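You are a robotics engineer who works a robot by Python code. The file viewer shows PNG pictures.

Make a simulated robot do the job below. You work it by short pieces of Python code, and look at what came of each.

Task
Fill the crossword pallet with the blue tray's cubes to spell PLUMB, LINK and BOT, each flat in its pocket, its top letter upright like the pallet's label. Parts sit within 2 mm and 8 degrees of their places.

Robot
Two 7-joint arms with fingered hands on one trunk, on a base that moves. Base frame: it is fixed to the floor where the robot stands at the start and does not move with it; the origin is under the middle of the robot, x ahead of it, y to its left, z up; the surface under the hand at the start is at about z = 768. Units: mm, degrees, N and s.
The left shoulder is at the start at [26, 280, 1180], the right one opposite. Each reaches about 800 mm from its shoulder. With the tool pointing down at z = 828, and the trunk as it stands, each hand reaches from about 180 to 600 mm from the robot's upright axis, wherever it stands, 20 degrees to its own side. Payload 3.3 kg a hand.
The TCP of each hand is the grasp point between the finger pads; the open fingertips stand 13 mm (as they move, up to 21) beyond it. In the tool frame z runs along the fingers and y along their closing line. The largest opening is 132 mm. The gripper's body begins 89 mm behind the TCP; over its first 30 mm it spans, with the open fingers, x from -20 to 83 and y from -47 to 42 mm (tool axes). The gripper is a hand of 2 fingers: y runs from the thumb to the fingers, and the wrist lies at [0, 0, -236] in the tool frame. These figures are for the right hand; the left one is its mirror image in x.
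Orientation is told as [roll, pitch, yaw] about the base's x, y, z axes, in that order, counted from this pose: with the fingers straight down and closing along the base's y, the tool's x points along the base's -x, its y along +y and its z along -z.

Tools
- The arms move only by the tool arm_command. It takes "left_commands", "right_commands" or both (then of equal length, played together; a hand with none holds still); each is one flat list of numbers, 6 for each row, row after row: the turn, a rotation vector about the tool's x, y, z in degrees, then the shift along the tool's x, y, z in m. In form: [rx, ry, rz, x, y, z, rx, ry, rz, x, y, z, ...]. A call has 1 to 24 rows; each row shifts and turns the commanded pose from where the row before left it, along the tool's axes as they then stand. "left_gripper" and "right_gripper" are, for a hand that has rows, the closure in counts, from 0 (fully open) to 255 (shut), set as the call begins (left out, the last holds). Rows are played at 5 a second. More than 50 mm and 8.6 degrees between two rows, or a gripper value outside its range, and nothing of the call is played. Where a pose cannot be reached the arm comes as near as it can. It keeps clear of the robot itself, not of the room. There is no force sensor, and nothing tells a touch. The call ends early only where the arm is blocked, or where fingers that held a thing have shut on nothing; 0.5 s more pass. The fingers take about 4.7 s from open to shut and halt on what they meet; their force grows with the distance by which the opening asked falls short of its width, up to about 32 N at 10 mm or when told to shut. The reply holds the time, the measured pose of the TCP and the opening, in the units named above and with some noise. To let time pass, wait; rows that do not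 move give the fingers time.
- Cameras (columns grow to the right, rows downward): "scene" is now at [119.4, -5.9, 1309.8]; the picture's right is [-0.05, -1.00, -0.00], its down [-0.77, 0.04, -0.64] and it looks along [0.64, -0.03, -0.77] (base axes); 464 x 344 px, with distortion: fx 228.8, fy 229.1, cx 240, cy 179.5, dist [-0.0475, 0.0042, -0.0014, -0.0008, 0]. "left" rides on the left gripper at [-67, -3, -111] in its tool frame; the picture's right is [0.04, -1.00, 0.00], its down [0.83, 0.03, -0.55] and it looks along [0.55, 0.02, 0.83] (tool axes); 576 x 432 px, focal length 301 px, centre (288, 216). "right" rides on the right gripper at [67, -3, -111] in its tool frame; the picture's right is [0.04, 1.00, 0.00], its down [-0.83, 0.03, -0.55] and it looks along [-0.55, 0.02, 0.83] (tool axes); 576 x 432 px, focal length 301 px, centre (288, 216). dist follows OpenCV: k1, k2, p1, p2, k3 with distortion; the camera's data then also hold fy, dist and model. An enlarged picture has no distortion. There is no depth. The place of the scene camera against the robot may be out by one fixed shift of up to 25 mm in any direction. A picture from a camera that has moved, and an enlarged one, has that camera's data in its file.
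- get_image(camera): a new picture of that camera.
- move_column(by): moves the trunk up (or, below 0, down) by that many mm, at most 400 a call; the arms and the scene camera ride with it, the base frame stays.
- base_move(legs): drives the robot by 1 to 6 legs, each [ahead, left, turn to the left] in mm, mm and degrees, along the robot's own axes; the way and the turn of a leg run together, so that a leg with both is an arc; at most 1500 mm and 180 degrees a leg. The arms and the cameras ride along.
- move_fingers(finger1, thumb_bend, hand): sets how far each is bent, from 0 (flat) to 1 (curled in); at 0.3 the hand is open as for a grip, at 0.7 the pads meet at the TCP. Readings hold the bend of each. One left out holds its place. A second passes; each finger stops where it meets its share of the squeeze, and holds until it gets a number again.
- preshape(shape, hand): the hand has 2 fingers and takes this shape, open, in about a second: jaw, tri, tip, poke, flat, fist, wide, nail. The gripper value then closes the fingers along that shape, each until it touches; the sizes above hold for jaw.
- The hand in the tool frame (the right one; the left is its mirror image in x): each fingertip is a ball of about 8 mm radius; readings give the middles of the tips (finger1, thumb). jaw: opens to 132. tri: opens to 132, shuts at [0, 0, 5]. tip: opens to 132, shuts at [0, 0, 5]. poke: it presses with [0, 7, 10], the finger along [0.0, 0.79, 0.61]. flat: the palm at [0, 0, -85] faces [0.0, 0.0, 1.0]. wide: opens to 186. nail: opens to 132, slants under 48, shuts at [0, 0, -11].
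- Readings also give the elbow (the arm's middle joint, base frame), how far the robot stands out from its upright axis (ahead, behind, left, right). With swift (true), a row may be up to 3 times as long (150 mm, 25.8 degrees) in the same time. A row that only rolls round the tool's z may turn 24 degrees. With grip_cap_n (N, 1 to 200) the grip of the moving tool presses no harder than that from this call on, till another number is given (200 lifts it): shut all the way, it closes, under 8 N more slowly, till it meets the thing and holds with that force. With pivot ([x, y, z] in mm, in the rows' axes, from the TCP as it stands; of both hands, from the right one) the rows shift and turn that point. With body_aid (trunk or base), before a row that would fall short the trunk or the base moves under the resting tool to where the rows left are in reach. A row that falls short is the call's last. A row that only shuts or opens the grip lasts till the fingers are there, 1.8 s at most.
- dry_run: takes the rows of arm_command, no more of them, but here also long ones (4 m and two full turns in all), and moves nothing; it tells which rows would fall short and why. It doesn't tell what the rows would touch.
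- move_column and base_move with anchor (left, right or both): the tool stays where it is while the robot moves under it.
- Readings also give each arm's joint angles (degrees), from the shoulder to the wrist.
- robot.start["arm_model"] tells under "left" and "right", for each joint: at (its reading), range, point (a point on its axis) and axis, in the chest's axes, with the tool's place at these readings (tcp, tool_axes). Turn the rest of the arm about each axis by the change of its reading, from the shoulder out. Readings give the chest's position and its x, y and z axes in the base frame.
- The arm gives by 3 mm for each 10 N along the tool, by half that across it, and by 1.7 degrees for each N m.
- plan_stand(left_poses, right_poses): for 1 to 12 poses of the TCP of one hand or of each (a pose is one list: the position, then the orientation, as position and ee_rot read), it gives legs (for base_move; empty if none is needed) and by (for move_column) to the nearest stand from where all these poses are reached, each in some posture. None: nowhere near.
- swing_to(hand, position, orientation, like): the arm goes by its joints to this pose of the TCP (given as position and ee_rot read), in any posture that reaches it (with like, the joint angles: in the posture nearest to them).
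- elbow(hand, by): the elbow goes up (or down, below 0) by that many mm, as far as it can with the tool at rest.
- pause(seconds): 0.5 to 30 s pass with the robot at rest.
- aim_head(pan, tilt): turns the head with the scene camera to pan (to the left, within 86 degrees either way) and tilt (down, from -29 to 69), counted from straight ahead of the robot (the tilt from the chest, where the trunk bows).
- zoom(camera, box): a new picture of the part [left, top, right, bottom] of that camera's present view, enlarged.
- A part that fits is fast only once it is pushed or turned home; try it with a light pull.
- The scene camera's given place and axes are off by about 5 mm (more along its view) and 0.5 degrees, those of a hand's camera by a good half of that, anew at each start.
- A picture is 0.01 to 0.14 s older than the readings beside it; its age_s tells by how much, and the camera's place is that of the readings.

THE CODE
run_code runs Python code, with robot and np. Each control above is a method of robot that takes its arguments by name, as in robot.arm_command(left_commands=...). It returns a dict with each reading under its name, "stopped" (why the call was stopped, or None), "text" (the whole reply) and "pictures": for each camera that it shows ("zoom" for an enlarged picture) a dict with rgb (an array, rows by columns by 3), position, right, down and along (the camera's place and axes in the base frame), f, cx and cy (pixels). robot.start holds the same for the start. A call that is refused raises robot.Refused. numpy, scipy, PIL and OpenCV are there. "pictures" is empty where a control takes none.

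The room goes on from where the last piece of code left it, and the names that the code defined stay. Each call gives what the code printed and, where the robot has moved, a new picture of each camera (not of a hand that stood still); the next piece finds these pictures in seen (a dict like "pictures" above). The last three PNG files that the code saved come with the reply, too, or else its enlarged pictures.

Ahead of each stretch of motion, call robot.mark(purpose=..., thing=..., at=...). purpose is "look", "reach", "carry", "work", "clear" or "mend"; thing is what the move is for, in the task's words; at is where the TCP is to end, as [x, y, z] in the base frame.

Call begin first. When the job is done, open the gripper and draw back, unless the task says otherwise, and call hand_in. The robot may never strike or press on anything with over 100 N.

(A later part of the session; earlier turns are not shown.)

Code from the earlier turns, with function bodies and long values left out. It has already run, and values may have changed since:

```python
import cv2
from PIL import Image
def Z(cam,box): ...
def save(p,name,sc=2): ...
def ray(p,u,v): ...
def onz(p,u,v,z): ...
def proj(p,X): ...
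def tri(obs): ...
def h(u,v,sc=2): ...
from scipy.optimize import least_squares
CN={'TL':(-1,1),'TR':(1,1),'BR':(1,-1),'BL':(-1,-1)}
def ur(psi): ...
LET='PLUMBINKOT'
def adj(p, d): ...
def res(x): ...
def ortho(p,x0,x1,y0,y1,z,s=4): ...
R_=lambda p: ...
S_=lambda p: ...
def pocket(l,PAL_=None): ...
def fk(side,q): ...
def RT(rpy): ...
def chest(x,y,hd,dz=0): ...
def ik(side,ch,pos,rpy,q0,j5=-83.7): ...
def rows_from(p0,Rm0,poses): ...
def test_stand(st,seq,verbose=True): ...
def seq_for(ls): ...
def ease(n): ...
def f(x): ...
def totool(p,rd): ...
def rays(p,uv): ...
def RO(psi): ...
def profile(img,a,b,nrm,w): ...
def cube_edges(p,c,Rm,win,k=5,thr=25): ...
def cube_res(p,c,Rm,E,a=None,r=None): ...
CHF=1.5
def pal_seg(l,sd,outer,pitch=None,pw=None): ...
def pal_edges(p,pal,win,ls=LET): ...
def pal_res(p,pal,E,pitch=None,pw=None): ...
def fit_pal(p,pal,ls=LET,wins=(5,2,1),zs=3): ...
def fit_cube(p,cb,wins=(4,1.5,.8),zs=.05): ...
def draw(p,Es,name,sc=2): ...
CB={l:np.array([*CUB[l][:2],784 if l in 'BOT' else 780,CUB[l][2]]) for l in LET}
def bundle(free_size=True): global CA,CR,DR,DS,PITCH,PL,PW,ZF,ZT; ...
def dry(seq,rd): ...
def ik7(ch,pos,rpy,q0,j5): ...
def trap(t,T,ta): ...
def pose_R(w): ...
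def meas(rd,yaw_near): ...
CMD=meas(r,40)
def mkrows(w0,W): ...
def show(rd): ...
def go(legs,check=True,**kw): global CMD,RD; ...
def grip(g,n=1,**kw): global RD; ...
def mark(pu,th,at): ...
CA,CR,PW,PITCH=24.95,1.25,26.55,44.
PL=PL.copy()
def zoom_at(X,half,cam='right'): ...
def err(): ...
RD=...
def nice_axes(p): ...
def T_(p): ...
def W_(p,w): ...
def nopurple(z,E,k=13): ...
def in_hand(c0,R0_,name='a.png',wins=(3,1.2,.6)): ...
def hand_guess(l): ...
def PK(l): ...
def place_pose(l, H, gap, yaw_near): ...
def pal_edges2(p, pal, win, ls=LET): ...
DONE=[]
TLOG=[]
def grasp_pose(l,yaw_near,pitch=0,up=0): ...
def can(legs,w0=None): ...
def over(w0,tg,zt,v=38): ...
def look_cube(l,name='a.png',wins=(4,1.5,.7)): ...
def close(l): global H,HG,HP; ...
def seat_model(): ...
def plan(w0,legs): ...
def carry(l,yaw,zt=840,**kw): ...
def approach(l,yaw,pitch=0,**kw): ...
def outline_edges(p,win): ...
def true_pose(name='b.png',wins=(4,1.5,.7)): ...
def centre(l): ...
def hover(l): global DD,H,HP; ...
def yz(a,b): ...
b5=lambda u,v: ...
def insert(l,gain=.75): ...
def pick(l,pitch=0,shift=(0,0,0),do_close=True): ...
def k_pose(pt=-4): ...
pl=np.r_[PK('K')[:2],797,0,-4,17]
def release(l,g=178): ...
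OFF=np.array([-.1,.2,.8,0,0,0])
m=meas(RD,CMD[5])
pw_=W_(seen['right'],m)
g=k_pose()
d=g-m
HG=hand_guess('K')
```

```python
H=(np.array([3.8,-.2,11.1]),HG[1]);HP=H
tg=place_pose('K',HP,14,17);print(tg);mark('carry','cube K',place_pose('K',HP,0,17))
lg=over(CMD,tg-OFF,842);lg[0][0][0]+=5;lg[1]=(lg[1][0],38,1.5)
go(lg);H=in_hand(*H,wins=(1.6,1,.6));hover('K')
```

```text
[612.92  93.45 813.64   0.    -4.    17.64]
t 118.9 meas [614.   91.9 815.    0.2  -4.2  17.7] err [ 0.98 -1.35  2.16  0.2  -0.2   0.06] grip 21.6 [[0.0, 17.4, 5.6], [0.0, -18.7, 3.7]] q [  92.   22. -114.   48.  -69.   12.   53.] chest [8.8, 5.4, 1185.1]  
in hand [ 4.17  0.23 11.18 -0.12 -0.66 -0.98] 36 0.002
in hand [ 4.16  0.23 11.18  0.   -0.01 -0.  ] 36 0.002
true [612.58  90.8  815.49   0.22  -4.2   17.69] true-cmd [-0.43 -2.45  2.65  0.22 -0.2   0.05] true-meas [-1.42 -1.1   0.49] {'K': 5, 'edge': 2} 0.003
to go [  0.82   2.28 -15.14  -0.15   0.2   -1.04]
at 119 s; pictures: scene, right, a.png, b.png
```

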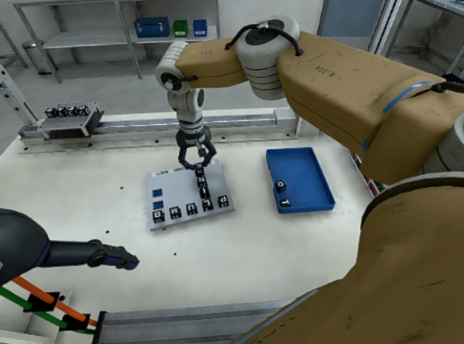

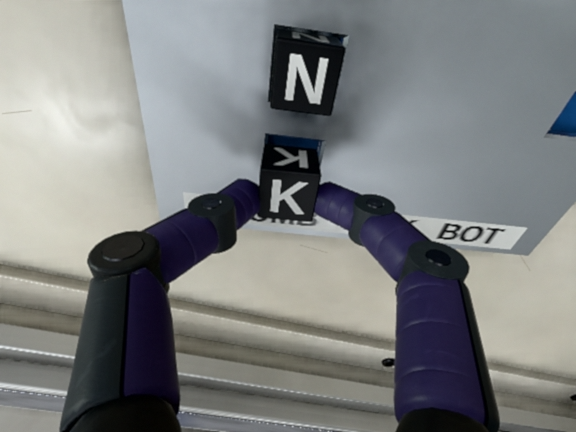

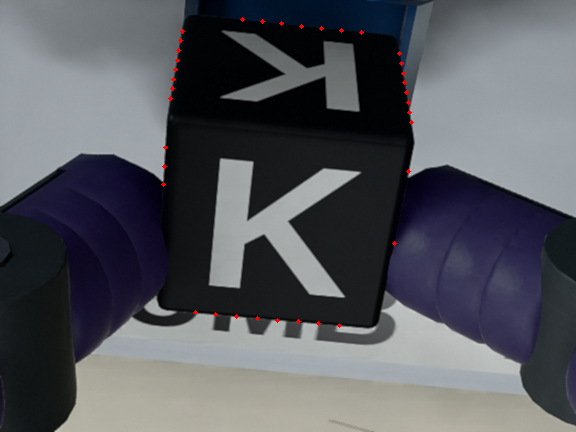

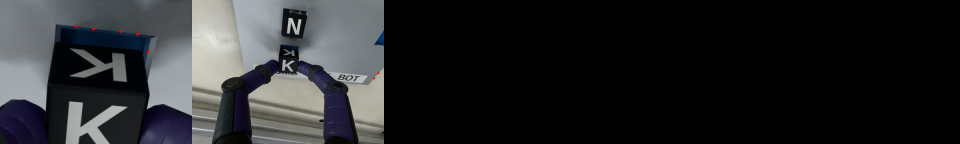

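```python
def overlay(box,w,name,ls=LET,sc=2):
    z=Z('right',box);p=W_(z,w);im=cv2.resize(z['rgb'],None,fx=sc,fy=sc,interpolation=cv2.INTER_CUBIC);Rm=RO(PL[3])
    for l in ls:
        if (PK(l)-p['position'])@p['along']<40:continue
        for hw,dz,col in((PW/2+CHF,0,(255,0,0)),(PW/2,-CHF,(255,255,0))):
            for i,j in CN.values():
                u,v=proj(p,PK(l)+Rm@[i*hw,j*hw,dz])[0];cv2.circle(im,(int(round((u+.5)*sc-.5)),int(round((v+.5)*sc-.5))),3,col,-1)
    Image.fromarray(im).save(name);return z
zo=overlay([190,15,410,180],TLOG[-1][2],'a.png')
pw_=W_(seen['right'],TLOG[-1][2]);print([RO(PL[3]).T@(onz(pw_,u,v,PL[2])-PL[:3]) for u,v in [(122,1),(158,215),(528,255)]])
```

```text
[array([-27.62, -72.87,   0.  ]), array([ -28.25, -174.43,    0.  ]), array([ 203.02, -177.49,    0.  ])]
at 119 s; pictures: a.png
```

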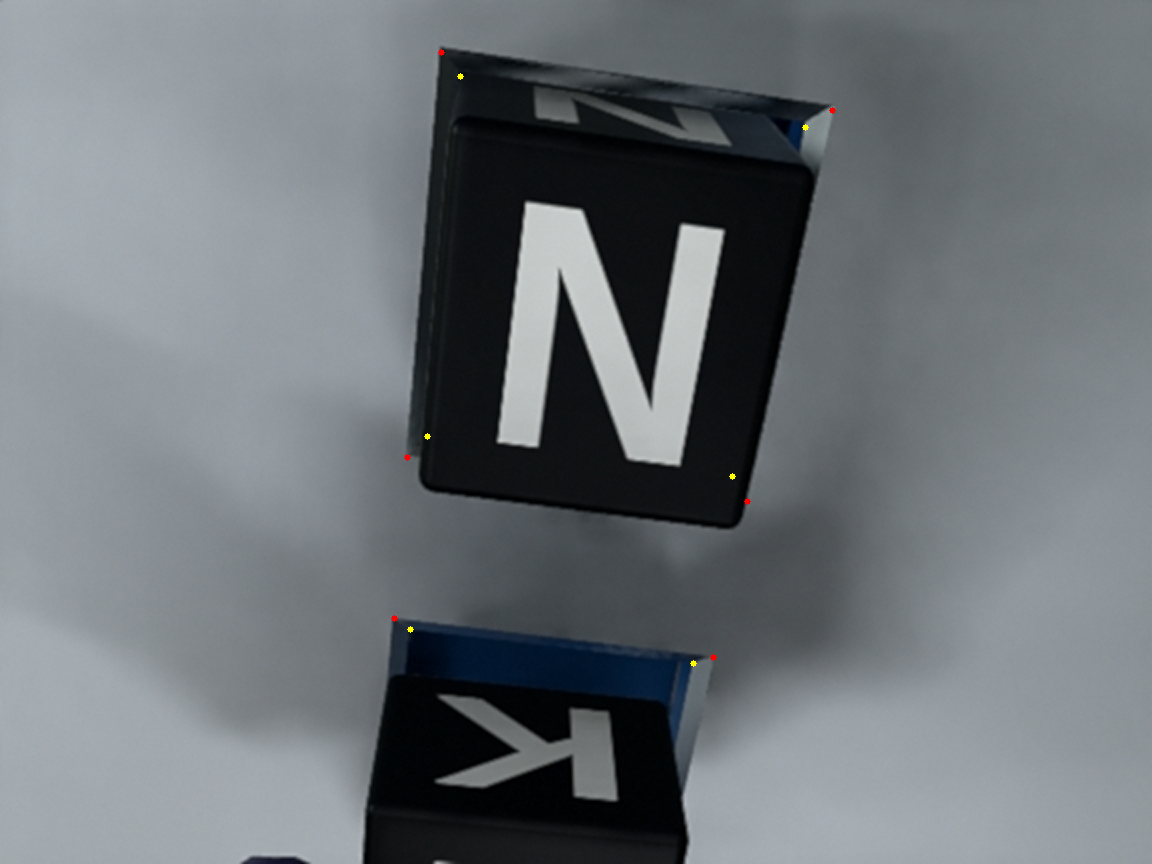

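```python
d=DD.copy();d[3:5]=0;d[0]*=.5;d[1]*=.85;d[2]+=10
go([(CMD+d,6,0)]);w=true_pose();DD=place_pose('K',HP,.6,CMD[5])-w;print(DD)
zo=overlay([190,15,410,180],w,'a.png')
```

```text
t 119.8 meas [615.3  95.8 809.4  -0.2  -4.2  16.7] err [ 1.87  0.61  1.7  -0.2  -0.2   0.1 ] grip 21.6 [[0.0, 17.4, 5.6], [0.0, -18.7, 3.7]] q [  91.   20. -115.   45.  -68.   13.   53.] chest [8.8, 5.5, 1185.1]  
true [613.59  96.03 808.39  -0.2   -4.2   16.72] true-cmd [ 0.16  0.84  0.69 -0.2  -0.2   0.12] true-meas [-1.71  0.23 -1.01] {'K': 7, 'edge': 1} 0.006
[-0.18 -2.94 -8.04  0.27  0.2  -0.07]
at 120 s; pictures: scene, right, b.png, a.png
```

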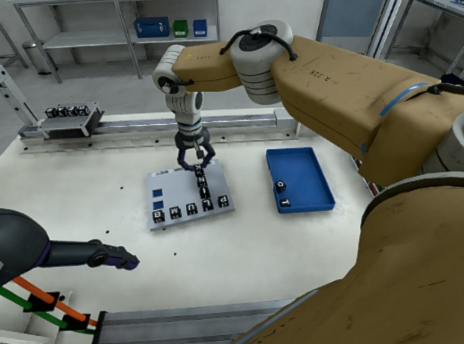

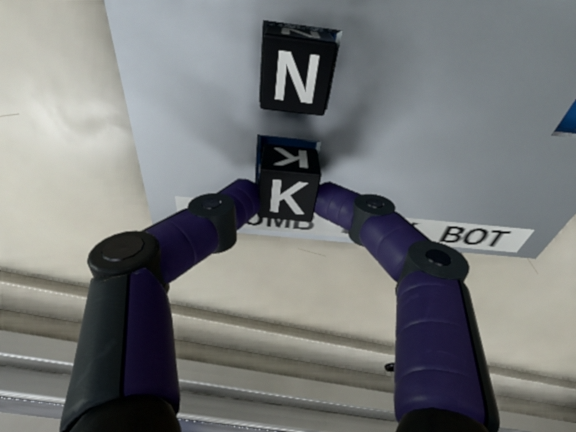

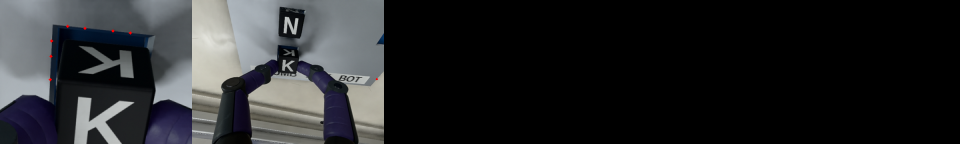

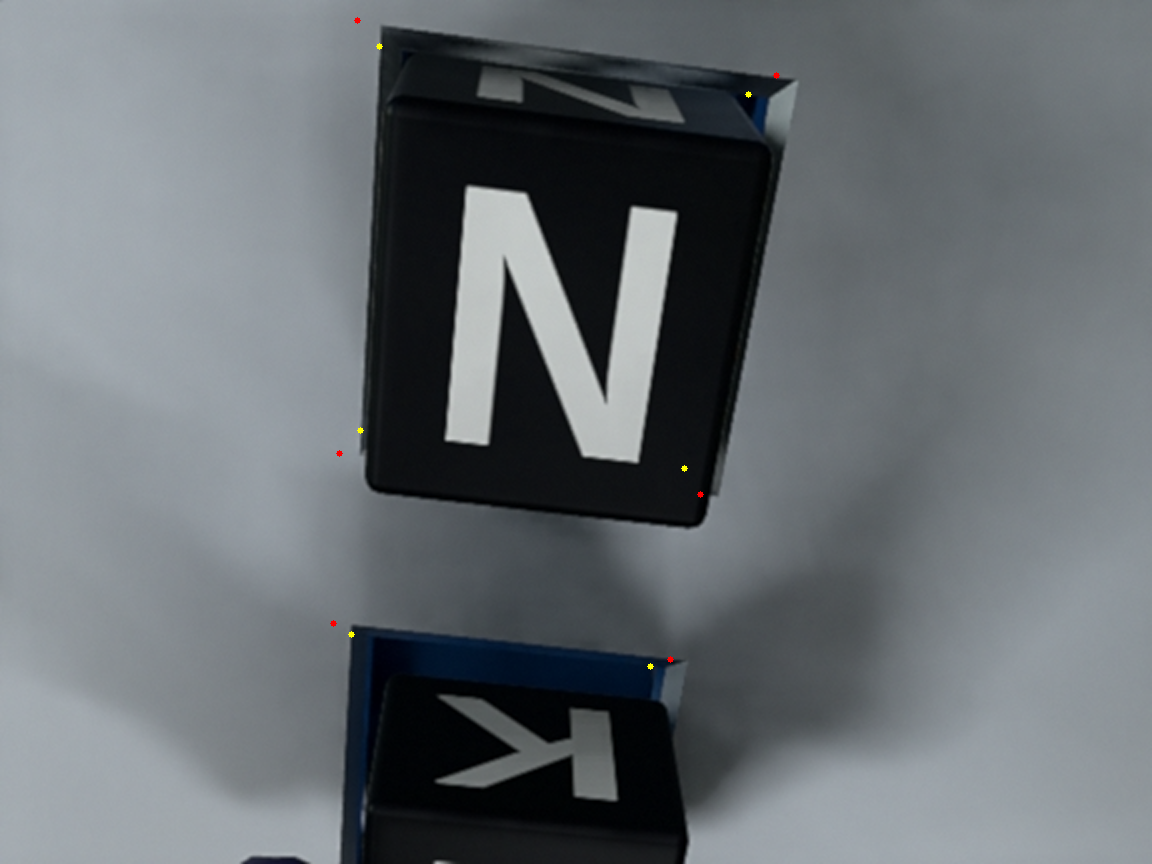

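```python
def corner_pose(z,pts,sc=2):
    m=meas(RD,CMD[5]);Rm=RO(PL[3]);hw=PW/2+CHF
    def f(w):
        p=W_(z,w);return np.concatenate([proj(p,PK(l)+Rm@[CN[k][0]*hw,CN[k][1]*hw,0])[0]-h(*q,sc) for l,k,q in pts])
    so=least_squares(lambda w:np.r_[f(w)/.6,(w-m)/[2,2,2,.15,.15,.15]],m);w=so.x
    print('true',w,'true-cmd',w-CMD,'rms px',np.std(f(w)).round(2));TLOG.append((CMD.copy(),m,w.copy()));return w
w=corner_pose(zo,[('N','TL',(381,26)),('N','TR',(797,80)),('N','BR',(719,496)),('N','BL',(360,454)),('K','TL',(352,626)),('K','TR',(687,661))])
DD=place_pose('K',HP,.6,CMD[5])-w;print(DD);assert np.abs(DD[:2]).max()<1.8
insert('K',gain=.5);zo=overlay([190,15,410,180],TLOG[-1][2],'a.png')
```

```text
true [613.75  94.4  808.94  -0.19  -4.17  16.75] true-cmd [ 0.33 -0.79  1.24 -0.19 -0.17  0.15] rms px 0.35
[-0.35 -1.32 -8.6   0.26  0.17 -0.1 ]
t 120.8 meas [613.   96.  800.2  -0.3  -4.2  16.8] err [-0.25  1.47  1.1  -0.3  -0.2   0.2 ] grip 21.5 [[0.0, 17.4, 5.6], [0.0, -18.7, 3.7]] q [  90.   19. -115.   45.  -68.   12.   53.] chest [8.8, 5.2, 1185.1]  
Traceback (most recent call last):
  File "code47", line 6, in insert
    w=true_pose();lf=place_pose(l,HP,0,CMD[5])-w;print('left to go',lf);save(Z('right',[218,140,362,248]),'c.png',1);return lf
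  File "code40", line 30, in true_pose
    w=least_squares(lambda w:np.r_[f(w),(w-m)*[.03,.03,.03,.5,.5,.5]],w,loss='cauchy',f_scale=win/5).x
      ~~~~~~~~~~~~~^^^^^^^^^^^^^^^^^^^^^^^^^^^^^^^^^^^^^^^^^^^^^^^^^^^^^^^^^^^^^^^^^^^^^^^^^^^^^^^^^
  File "code40", line 30, in <lambda>
    w=least_squares(lambda w:np.r_[f(w),(w-m)*[.03,.03,.03,.5,.5,.5]],w,loss='cauchy',f_scale=win/5).x
                                   ~^^^
  File "code40", line 29, in <lambda>
    f=lambda w:np.concatenate([pal_res(W_(p,w),PL,E)*(.5 if l=='edge' else 1) for (l,p),E in zip(ps,Es) if len(E)])
               ~~~~~~~~~~~~~~^^^^^^^^^^^^^^^^^^^^^^^^^^^^^^^^^^^^^^^^^^^^^^^^^^^^^^^^^^^^^^^^^^^^^^^^^^^^^^^^^^^^^^
ValueError: need at least one array to concatenate
at 121 s; pictures: scene, right, 422_zoom.png
```

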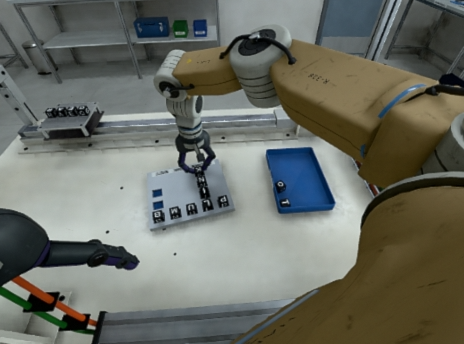

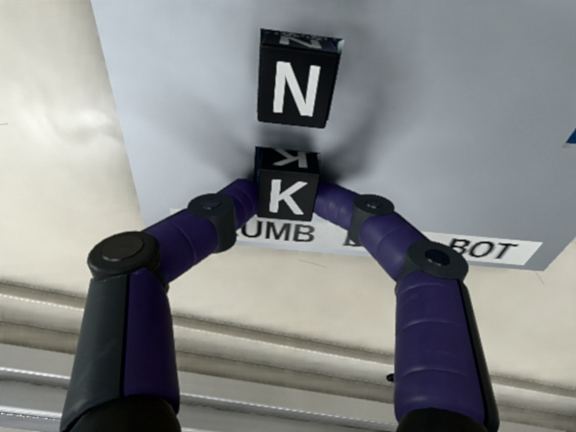

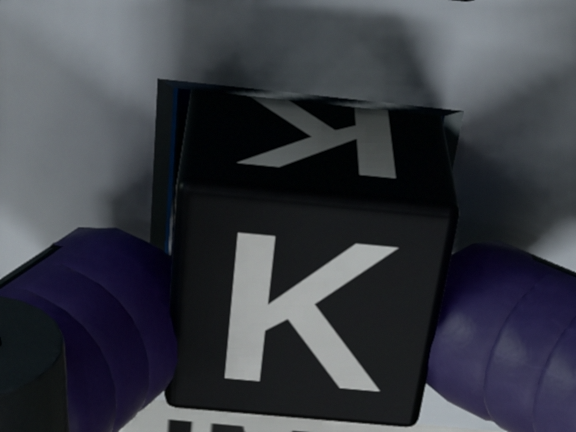

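```python
release('K')
go([(CMD+[0,0,30,0,0,0],18,0)])
def top_pose(l,yaw_near,dz):
    g=grasp_pose(l,yaw_near,0);c=CB[l];g[:3]=c[:3]+[0,0,12.5+13+dz]-pose_R(g)@[0,.3,0];return g
g=top_pose('O',28,0);mark('reach','cube O',g)
t=g-OFF+[0,0,8,0,0,0];b=t.copy();b[2]=836
go([(b,38,0),(t,14,2.2)],right_gripper=255);print(look_cube('O'))
```

```text
t 121.9 meas [613.1  96.4 800.4  -0.2  -4.2  16.8] err [-0.15  1.87  1.3  -0.2  -0.2   0.2 ] grip 40.0 [[0.4, 28.6, 5.9], [0.0, -28.7, 5.0]] q [  90.   19. -114.   45.  -68.   12.   53.] chest [8.7, 5.5, 1185.1]  
t 123.2 meas [612.9  96.1 830.8  -0.1  -4.5  16.9] err [-0.35  1.57  1.7  -0.1  -0.5   0.3 ] grip 39.2 [[0.4, 28.6, 5.9], [0.2, -28.3, 5.8]] q [  93.   21. -113.   48.  -71.   12.   54.] chest [8.8, 5.4, 1185.1]  
t 126.3 meas [ 534.8 -149.1  816.     0.1   -0.2   28.5] err [-2.24 -0.1  -1.2   0.1  -0.2  -0.14] grip 0.0 [[-0.8, 6.6, 5.1], [-0.5, -7.3, 4.2]] q [  99.   73. -116.  108.  -72.   -4.   47.] chest [8.8, 4.0, 1186.5]  
cube O [ 536.79 -148.06  784.59 -151.21] moved [-0.    0.48  0.09  0.15] 20 0.008
True
at 126 s; pictures: scene, right, a.png
```

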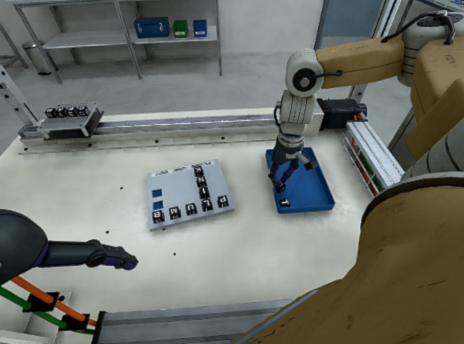

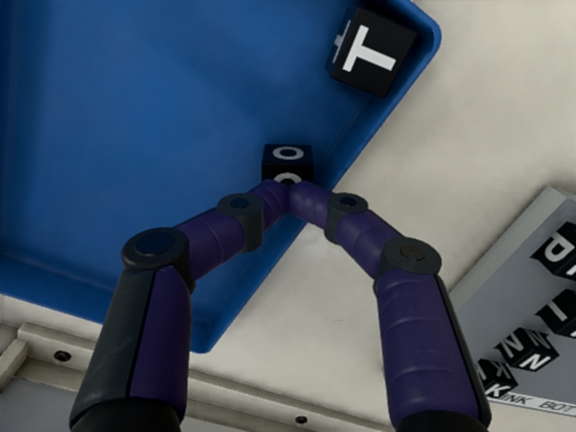

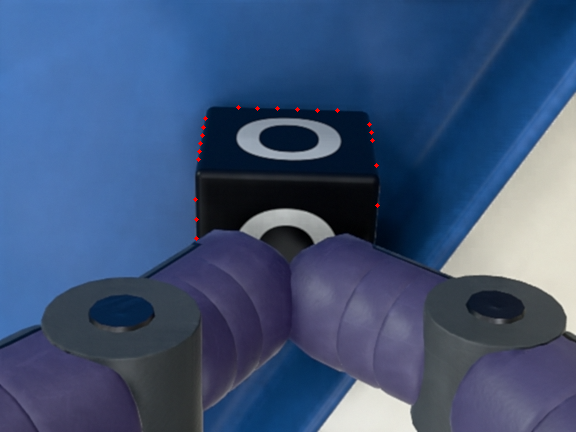

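```python
z0_=Z('right',[218,140,362,248]);TR0=W_(seen['right'],meas(RD,CMD[5]))
print(look_cube('T',name='t.png',wins=(1.6,1,.6)))
mark('reach','cube O',[536.5,-148.3,808.3])
go([(CMD+[.6,.3,-8,0,0,0],5,0)]);look_cube('O',wins=(2,1,.6))
z1_=Z('right',[218,140,362,248]);save(np.hstack([z0_['rgb'],z1_['rgb']]),'c.png',1)
```

```text
cube T [ 470.85 -145.19  784.51  -78.69] moved [-1.06  3.95  0.01  0.04] 12 0.004
False
t 127.6 meas [ 538.9 -148.3  810.5    0.1   -0.2   28.5] err [ 1.26  0.4   1.3   0.1  -0.2  -0.14] grip 0.0 [[-0.2, 6.0, 4.1], [-0.1, -5.9, 4.3]] q [  98.   72. -116.  107.  -71.   -4.   46.] chest [8.7, 4.1, 1186.5]  
cube O [ 537.56 -147.1   783.72 -151.17] moved [ 0.76  0.96 -0.88  0.04] 20 0.006
at 128 s; pictures: scene, right, t.png, a.png, c.png
```

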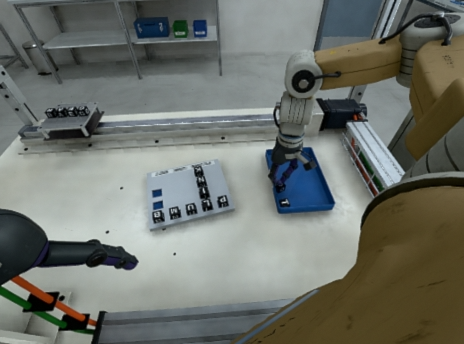

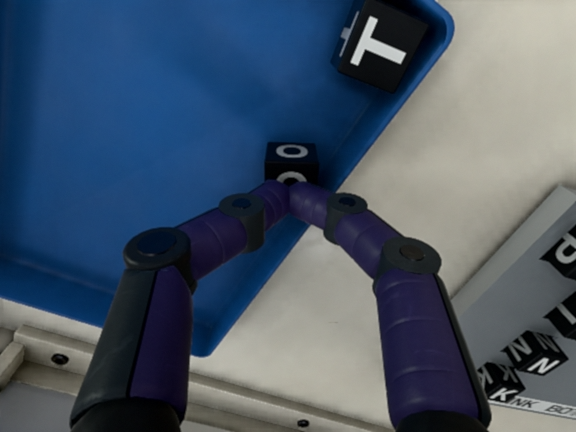

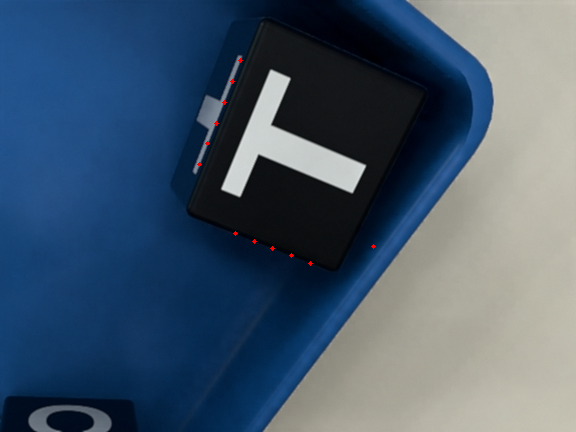

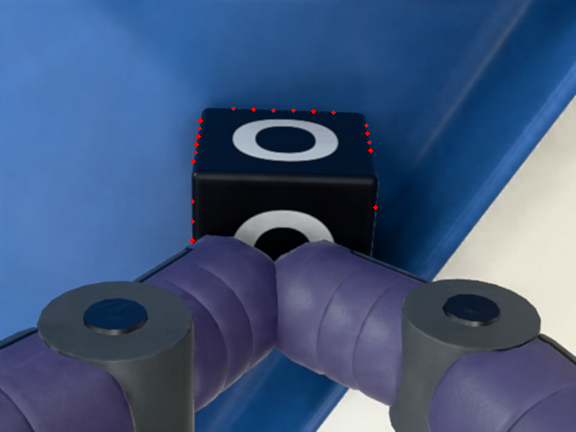

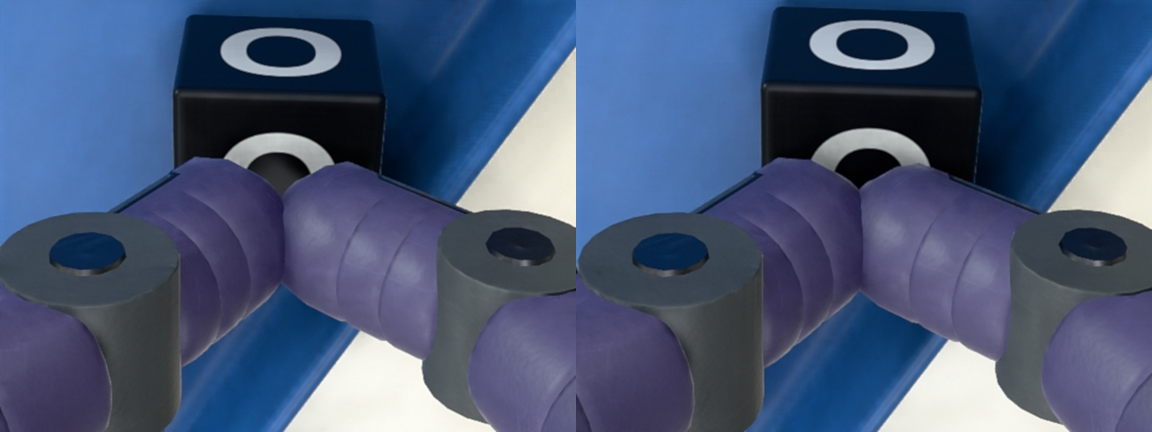

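```python
dirO=np.array([np.cos(np.radians(-63)),np.sin(np.radians(-63)),0,0,0,0])
a=CMD+[0,0,-3.7,0,0,0];mark('work','cube O',a+30*dirO)
go([(a,4,0),(a+9*dirO,5,.5)])
c0=CB['O'].copy();CB['O'][:2]+=8*dirO[:2];look_cube('O',wins=(4,1.5,.6));print(CB['O']-c0)
def tray_chk():
    p=W_(robot.get_image(camera='right')['pictures']['right'],meas(RD,CMD[5]));save(np.hstack([ortho(TR0,440,600,-220,-110,796,4),ortho(p,440,600,-220,-110,796,4)]),'t.png',1)
tray_chk()
```

```text
t 129.2 meas [ 543.8 -151.6  811.3    0.1   -0.5   28.6] err [ 2.08  5.12  5.8   0.1  -0.5  -0.04] grip 0.0 [[0.1, 6.6, 5.1], [-0.5, -4.8, 4.8]] q [  98.   73. -116.  105.  -70.   -3.   44.] chest [7.6, 4.7, 1186.6]  
cube not found
[ 3.63 -7.13  0.    0.  ]
at 129 s; pictures: scene, right, t.png
```

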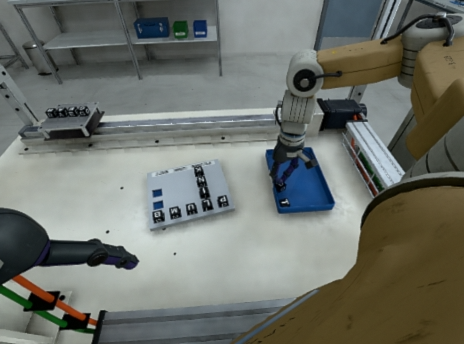

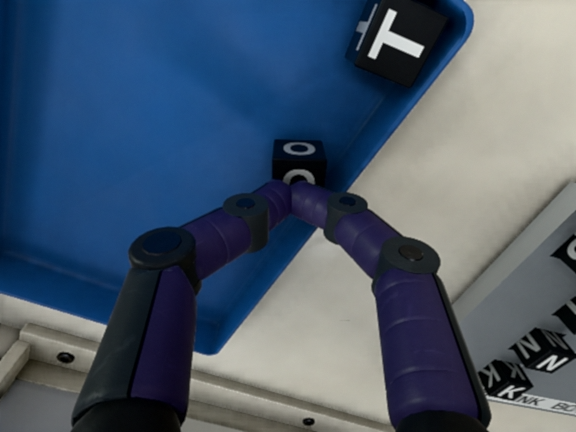

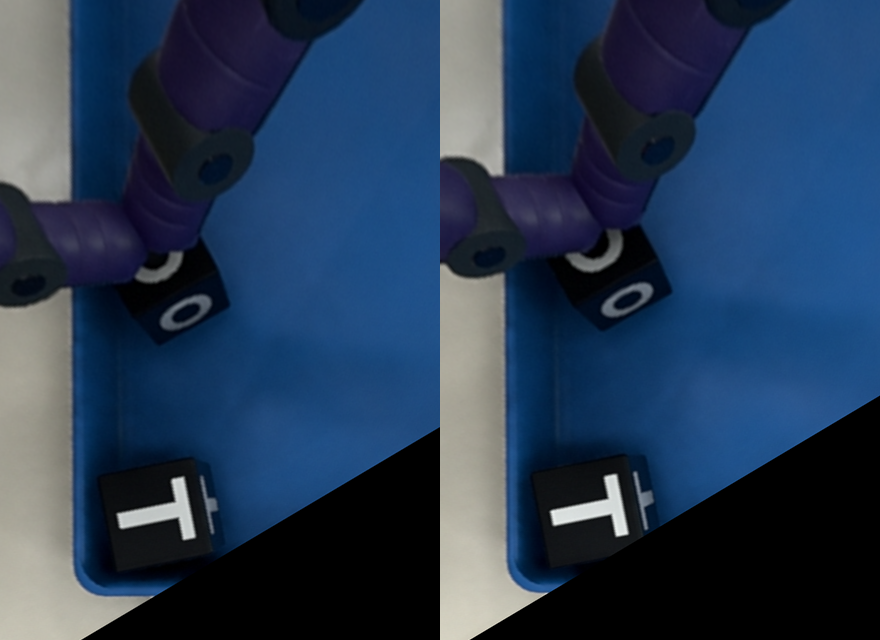

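```python
CB['O']=c0.copy();CB['O'][:2]+=[2,-1];print(look_cube('O',wins=(4,1.5,.6)));print(CB['O']-c0)
z2_=Z('right',[218,120,378,240]);save(z2_,'c.png',2)
save(Z('scene',[255,155,315,215]),'d.png',2)
```

```text
cube O [ 539.73 -147.96  784.29 -150.91] moved [0.18 0.13 0.57 0.26] 24 0.014
True
[ 2.18 -0.87  0.57  0.26]
at 129 s; pictures: a.png, c.png, d.png
```

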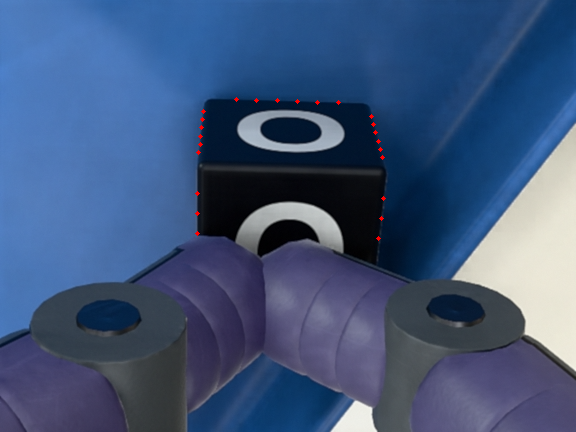

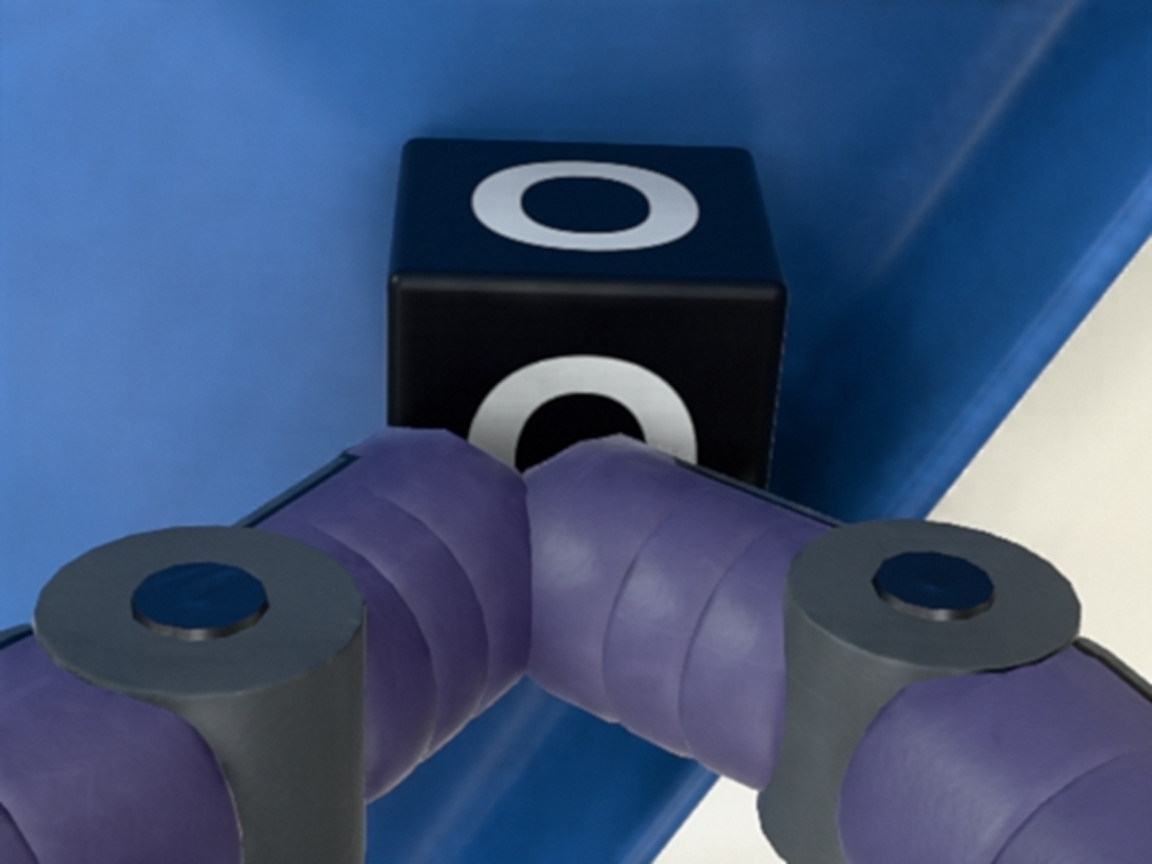

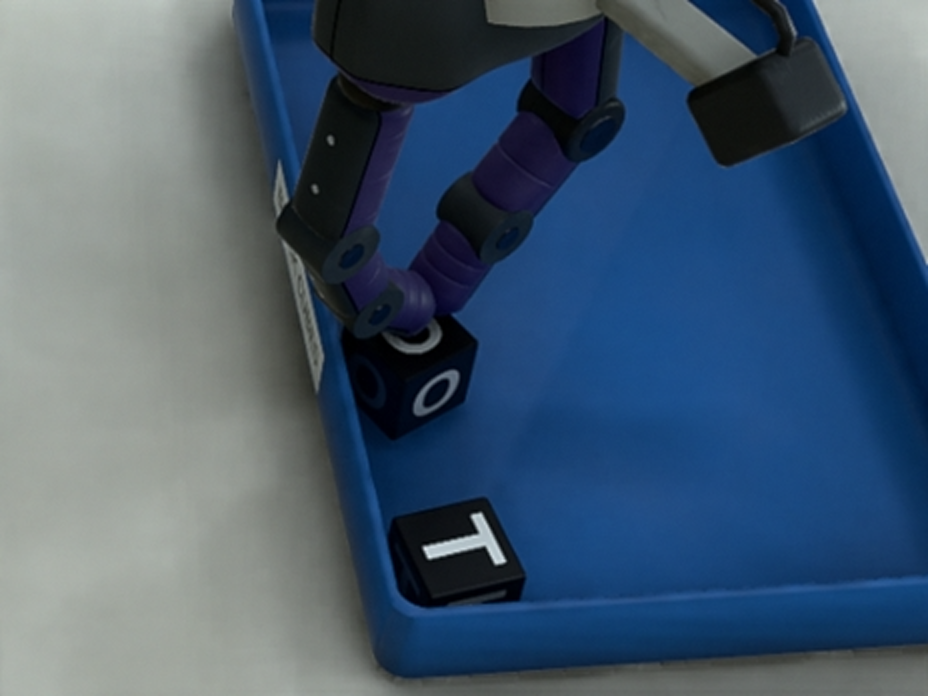

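```python
def rel(l):
    m=meas(RD,CMD[5]);return pose_R(m).T@(CB[l][:3]-m[:3])
print('rel',rel('O'));c0=CB['O'].copy();m0=meas(RD,CMD[5])
d=np.array([1.5,-7,1.5,0,0,0])
go([(CMD+d,4,0)])
CB['O'][:2]+=.7*(meas(RD,CMD[5])-m0)[:2];look_cube('O',wins=(4,1.5,.6));print(CB['O']-c0,'rel',rel('O'));tray_chk()
```

```text
rel [ 2.06  5.09 27.  ]
t 130.3 meas [ 547.  -160.3  809.5    0.3   -0.4   28.6] err [ 3.78  3.42  2.5   0.3  -0.4  -0.04] grip 0.0 [[0.1, 6.6, 5.1], [-0.2, -5.1, 5.0]] q [  98.   74. -116.  105.  -70.   -3.   42.] chest [9.0, 4.1, 1184.6]  
cube O [ 542.07 -154.36  783.16 -150.32] moved [ 0.1  -0.31 -1.13  0.59] 25 0.008
[ 2.34 -6.4  -1.13  0.59] rel [ 1.67  7.44 26.37]
at 130 s; pictures: scene, right, a.png, t.png
```

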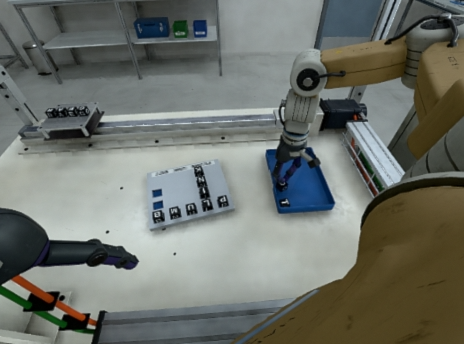

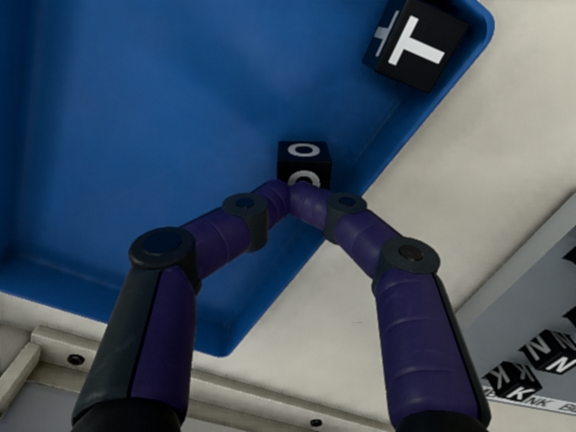

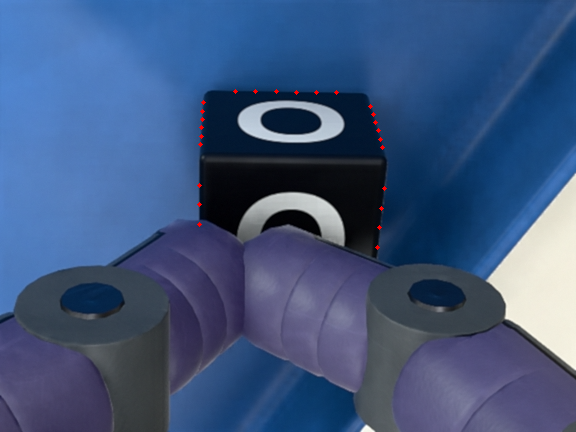

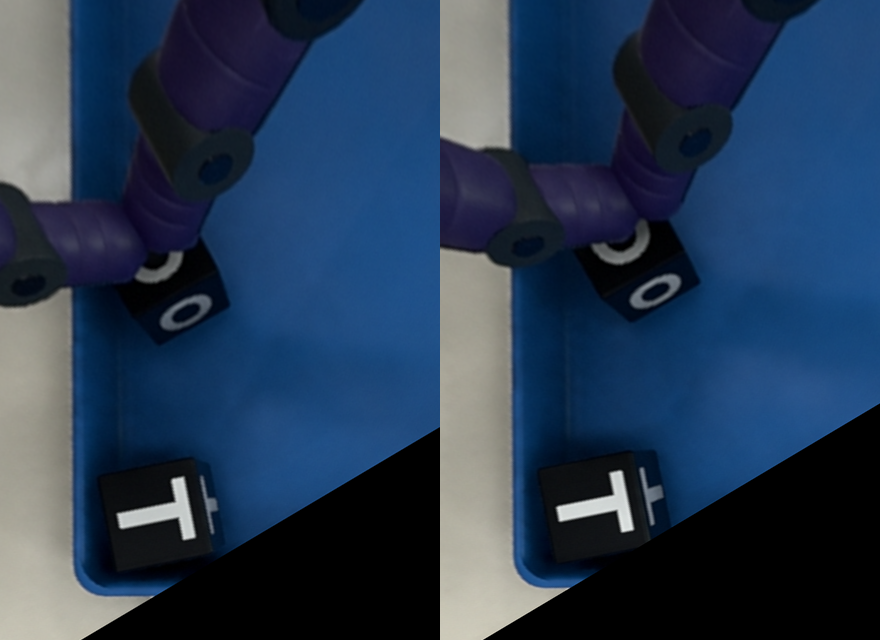

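```python
def play(W,**kw):
    global CMD,RD
    W=np.array(W,float);rows=mkrows(CMD,W);tx=robot.dry_run(right_commands=rows)['text'].split('\n')[0];assert tx.startswith('every row'),tx
    RD=robot.arm_command(right_commands=rows,**kw);CMD=W[-1].copy();show(RD)
    if RD['stopped']:
        CMD=meas(RD,CMD[5]);raise RuntimeError(RD['stopped'])
up=lambda dz:np.array([0,0,dz,0,0,0.])
a=np.r_[539.4,-153.2,807.7,CMD[3:]];e=a+26*dirO;mark('work','cube O',e)
play([CMD+up(5),(CMD+a)/2+up(7),a+up(5.5),a+up(1.5),a,a+5*dirO,a+14*dirO,a+22*dirO,e,e+up(5),e+up(10)])
c0=CB['O'].copy();CB['O'][:2]+=22*dirO[:2];look_cube('O',wins=(5,2,1,.6));print(CB['O']-c0,'rel',rel('O'));tray_chk()
```

```text
t 132.9 meas [ 551.6 -175.4  820.2    0.2   -0.4   28.6] err [ 0.4   0.97  2.5   0.2  -0.4  -0.04] grip 0.0 [[0.1, 6.6, 5.1], [-0.7, -4.6, 3.4]] q [ 100.   77. -114.  105.  -73.   -3.   39.] chest [9.3, 3.2, 1185.2]  
cube O [ 548.21 -173.33  783.99 -150.57] moved [-3.85  0.64  0.83 -0.25] 27 0.006
[  6.14 -18.96   0.83  -0.25] rel [ 2.24  3.32 36.21]
at 133 s; pictures: scene, right, a.png, t.png
```

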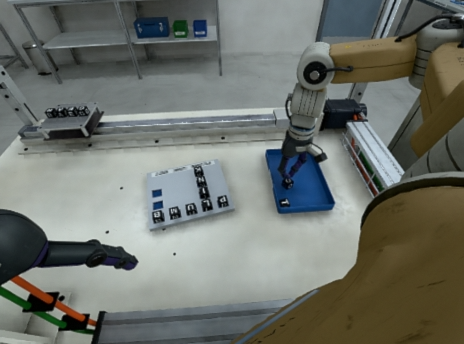

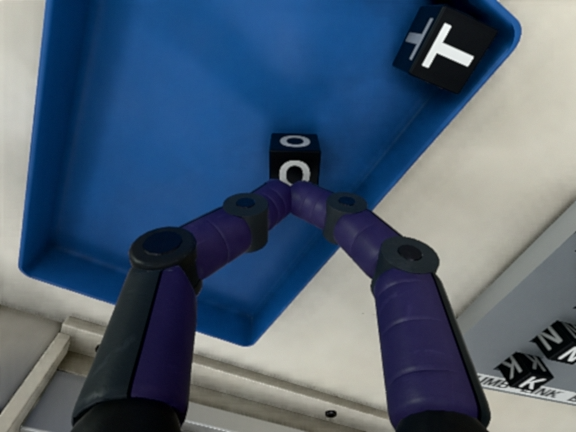

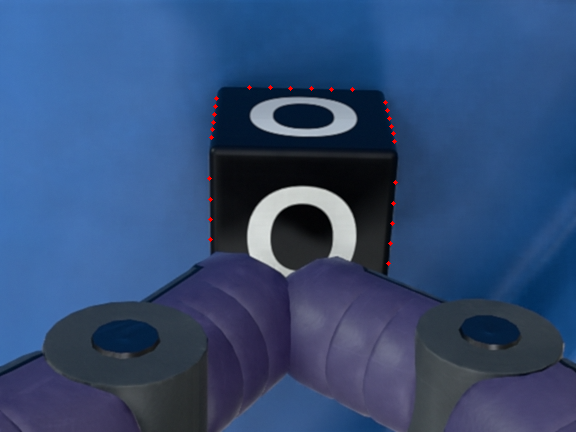

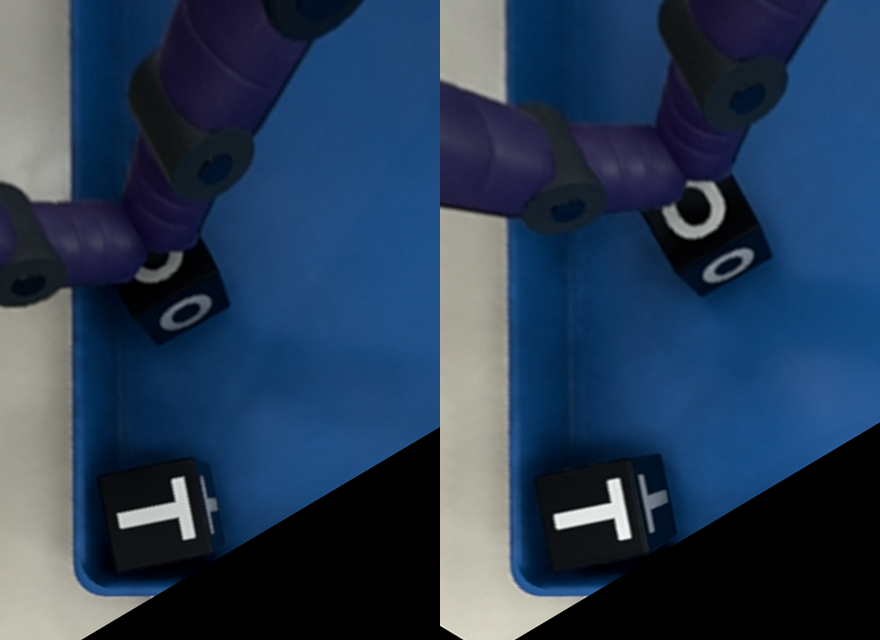

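```python
pt=-5
g=grasp_pose('O',29,pt);pl=np.r_[PK('O')[:2],797,0,pt,12.6];tx=can([(g,14,0)]+over(g,pl,843));print(tx);assert tx[1].startswith('every')
mark('reach','cube O',g)
t=g-OFF;t[2]=CMD[2]-1
play([CMD+(t-CMD)*e for e in ease(6)],right_gripper=182);assert look_cube('O') and RD['right_grip_width']>35
pick('O',pt,shift=(0,0,.6));carry('O',12.6,zt=843)
zo=overlay([190,15,410,180],TLOG[-1][2],'c.png')
```

```text
(22, 'every row is in reach')
t 134.3 meas [ 550.  -173.4  817.9    0.    -4.9   29.4] err [ 1.54  1.18  1.2   0.    0.1  -0.03] grip 38.5 [[0.2, 27.4, 5.7], [0.1, -28.3, 3.8]] q [  99.   80. -114.  110.  -70.   -8.   40.] chest [9.2, 3.1, 1185.2]  
cube O [ 548.77 -174.45  784.57 -150.54] moved [ 0.57 -1.12  0.58  0.03] 36 0.02
t 135.6 meas [ 549.7 -175.5  795.6   -0.2   -5.1   29.5] err [ 1.84  1.25  1.45 -0.2  -0.1   0.04] grip 38.3 [[0.2, 27.4, 5.7], [0.1, -28.3, 3.8]] q [  95.   79. -115.  108.  -65.  -10.   38.] chest [9.3, 3.1, 1185.2]  
cube O [ 548.15 -174.46  784.73 -150.57] moved [-0.62 -0.01  0.16 -0.03] 36 0.019
off [-1.39 -0.02 -0.69  0.2   0.1  -0.07]
t 136.9 meas [ 549.3 -175.6  795.6   -0.2   -5.2   29.4] err [ 1.44  1.15  1.45 -0.2  -0.2  -0.06] grip 24.5 [[0.3, 18.5, 4.1], [0.0, -18.7, 3.8]] q [  95.   80. -115.  109.  -65.  -10.   39.] chest [9.3, 3.1, 1185.2]  
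in hand [ 1.2   0.12  9.97  0.18 -0.08  0.28] 37 0.016
guess [ 1.39  0.   10.79]
t 141.5 meas [497.3 203.1 812.4   0.2  -5.   13. ] err [ 1.56  1.51  2.36  0.2  -0.    0.3 ] grip 23.2 [[0.3, 18.5, 4.1], [0.0, -18.7, 3.8]] q [  92.    2. -114.   50.  -70.   10.   79.] chest [8.6, 6.1, 1185.6]  
in hand [ 1.29  0.27 10.09 -1.19 -0.28 -0.06] 31 0.005
true [496.22 201.78 811.93   0.2   -4.98  12.94] true-cmd [0.48 0.19 1.89 0.2  0.02 0.25] true-meas [-1.08 -1.32 -0.47] {'O': 6, 'T': 8, 'edge': 2} 0.006
to go [ -0.47  -0.12 -12.87  -0.2   -0.02  -0.25]
at 142 s; pictures: scene, right, a.png, b.png, c.png
```

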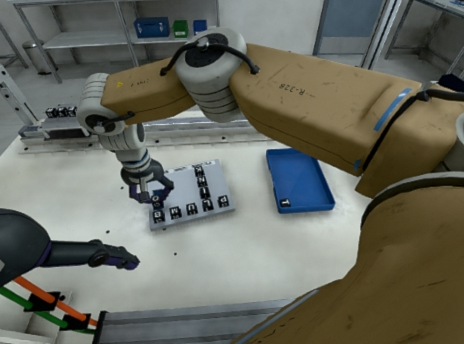

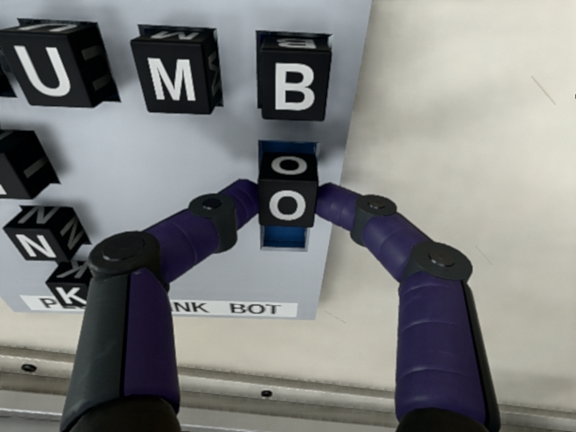

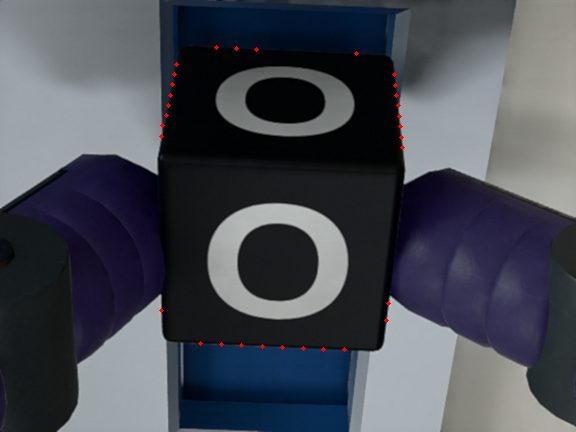

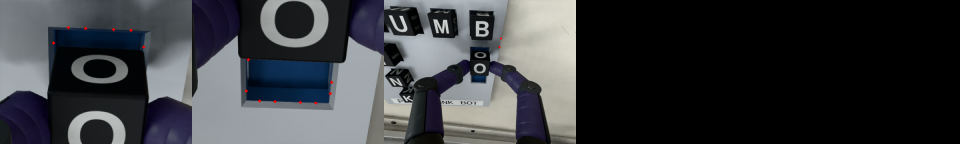

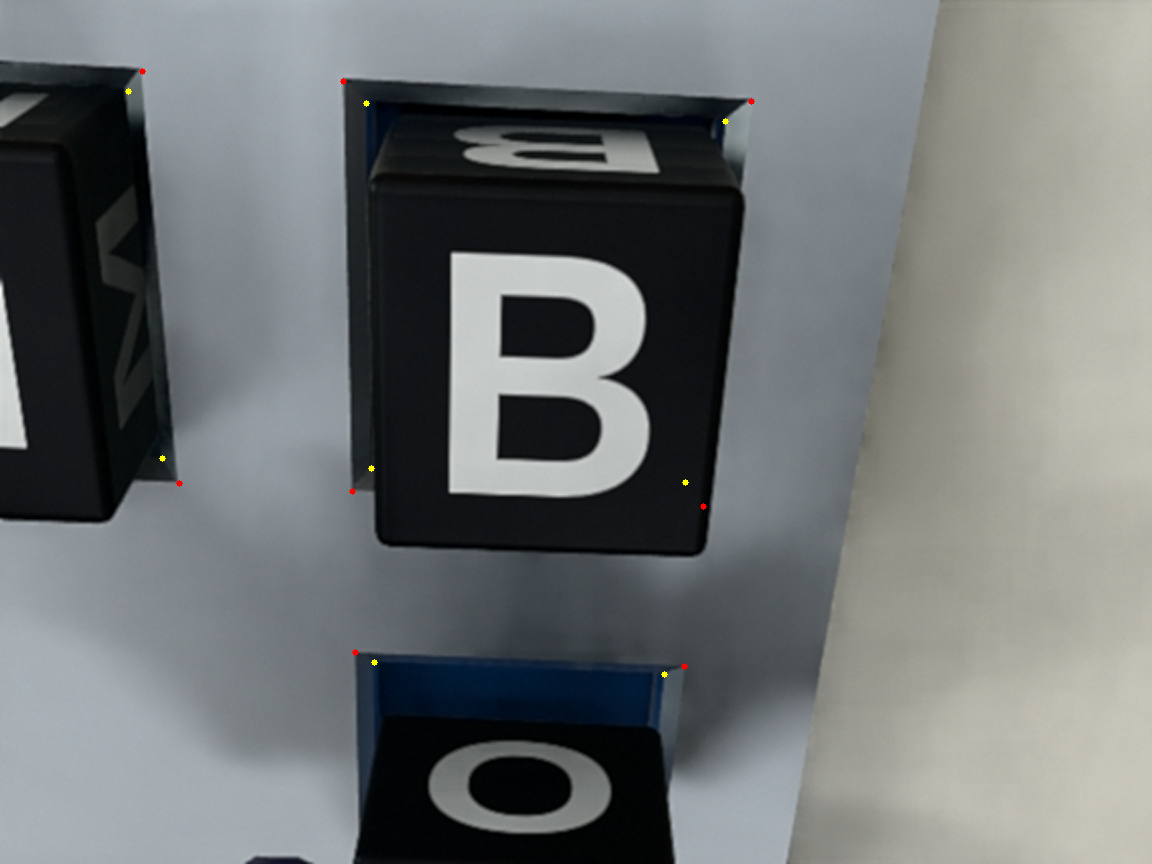

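```python
insert('O',gain=.3)
g=top_pose('T',101,8);print(g,CB['T'],can(over(CMD,g,836)))
for pt in(0,-6,-10,-14):
    g2=np.r_[502,-160,794,0,pt,101];pl=np.r_[PK('T')[:2],796,0,pt,12.6];print(pt,can(over(CMD,g,836)+[(g2,14,0)]+over(g2,pl,843)))
```

```text
t 142.8 meas [497.5 202.9 801.2   0.1  -5.   12.9] err [ 1.9   1.35  4.03  0.1  -0.    0.2 ] grip 23.2 [[0.3, 18.5, 4.1], [0.0, -18.7, 3.8]] q [  90.    2. -115.   49.  -68.   10.   78.] chest [8.6, 6.1, 1185.6]  
true [495.32 200.46 800.21   0.13  -5.06  12.93] true-cmd [-0.28 -1.1   3.04  0.13 -0.06  0.23] true-meas [-2.18 -2.44 -0.99] {'O': 0, 'T': 15, 'edge': 2} 0.025
left to go [ 0.43  1.2  -1.75 -0.13  0.06 -0.23]
[ 472.2  -149.09  818.      0.      0.    101.26] [ 471.91 -149.14  784.5   -78.74] (16, 'every row is in reach')
0 (39, 'right hand would fall short: row 19, 20 (row 19: joint 3 at its end (1 is at the shoulder); short by 24.0 mm and 1.0 degrees; another posture of the a')
-6 (39, 'every row is in reach')
-10 (39, 'every row is in reach')
-14 (39, 'every row is in reach')
at 143 s; pictures: scene, right, b.png, c.png
```

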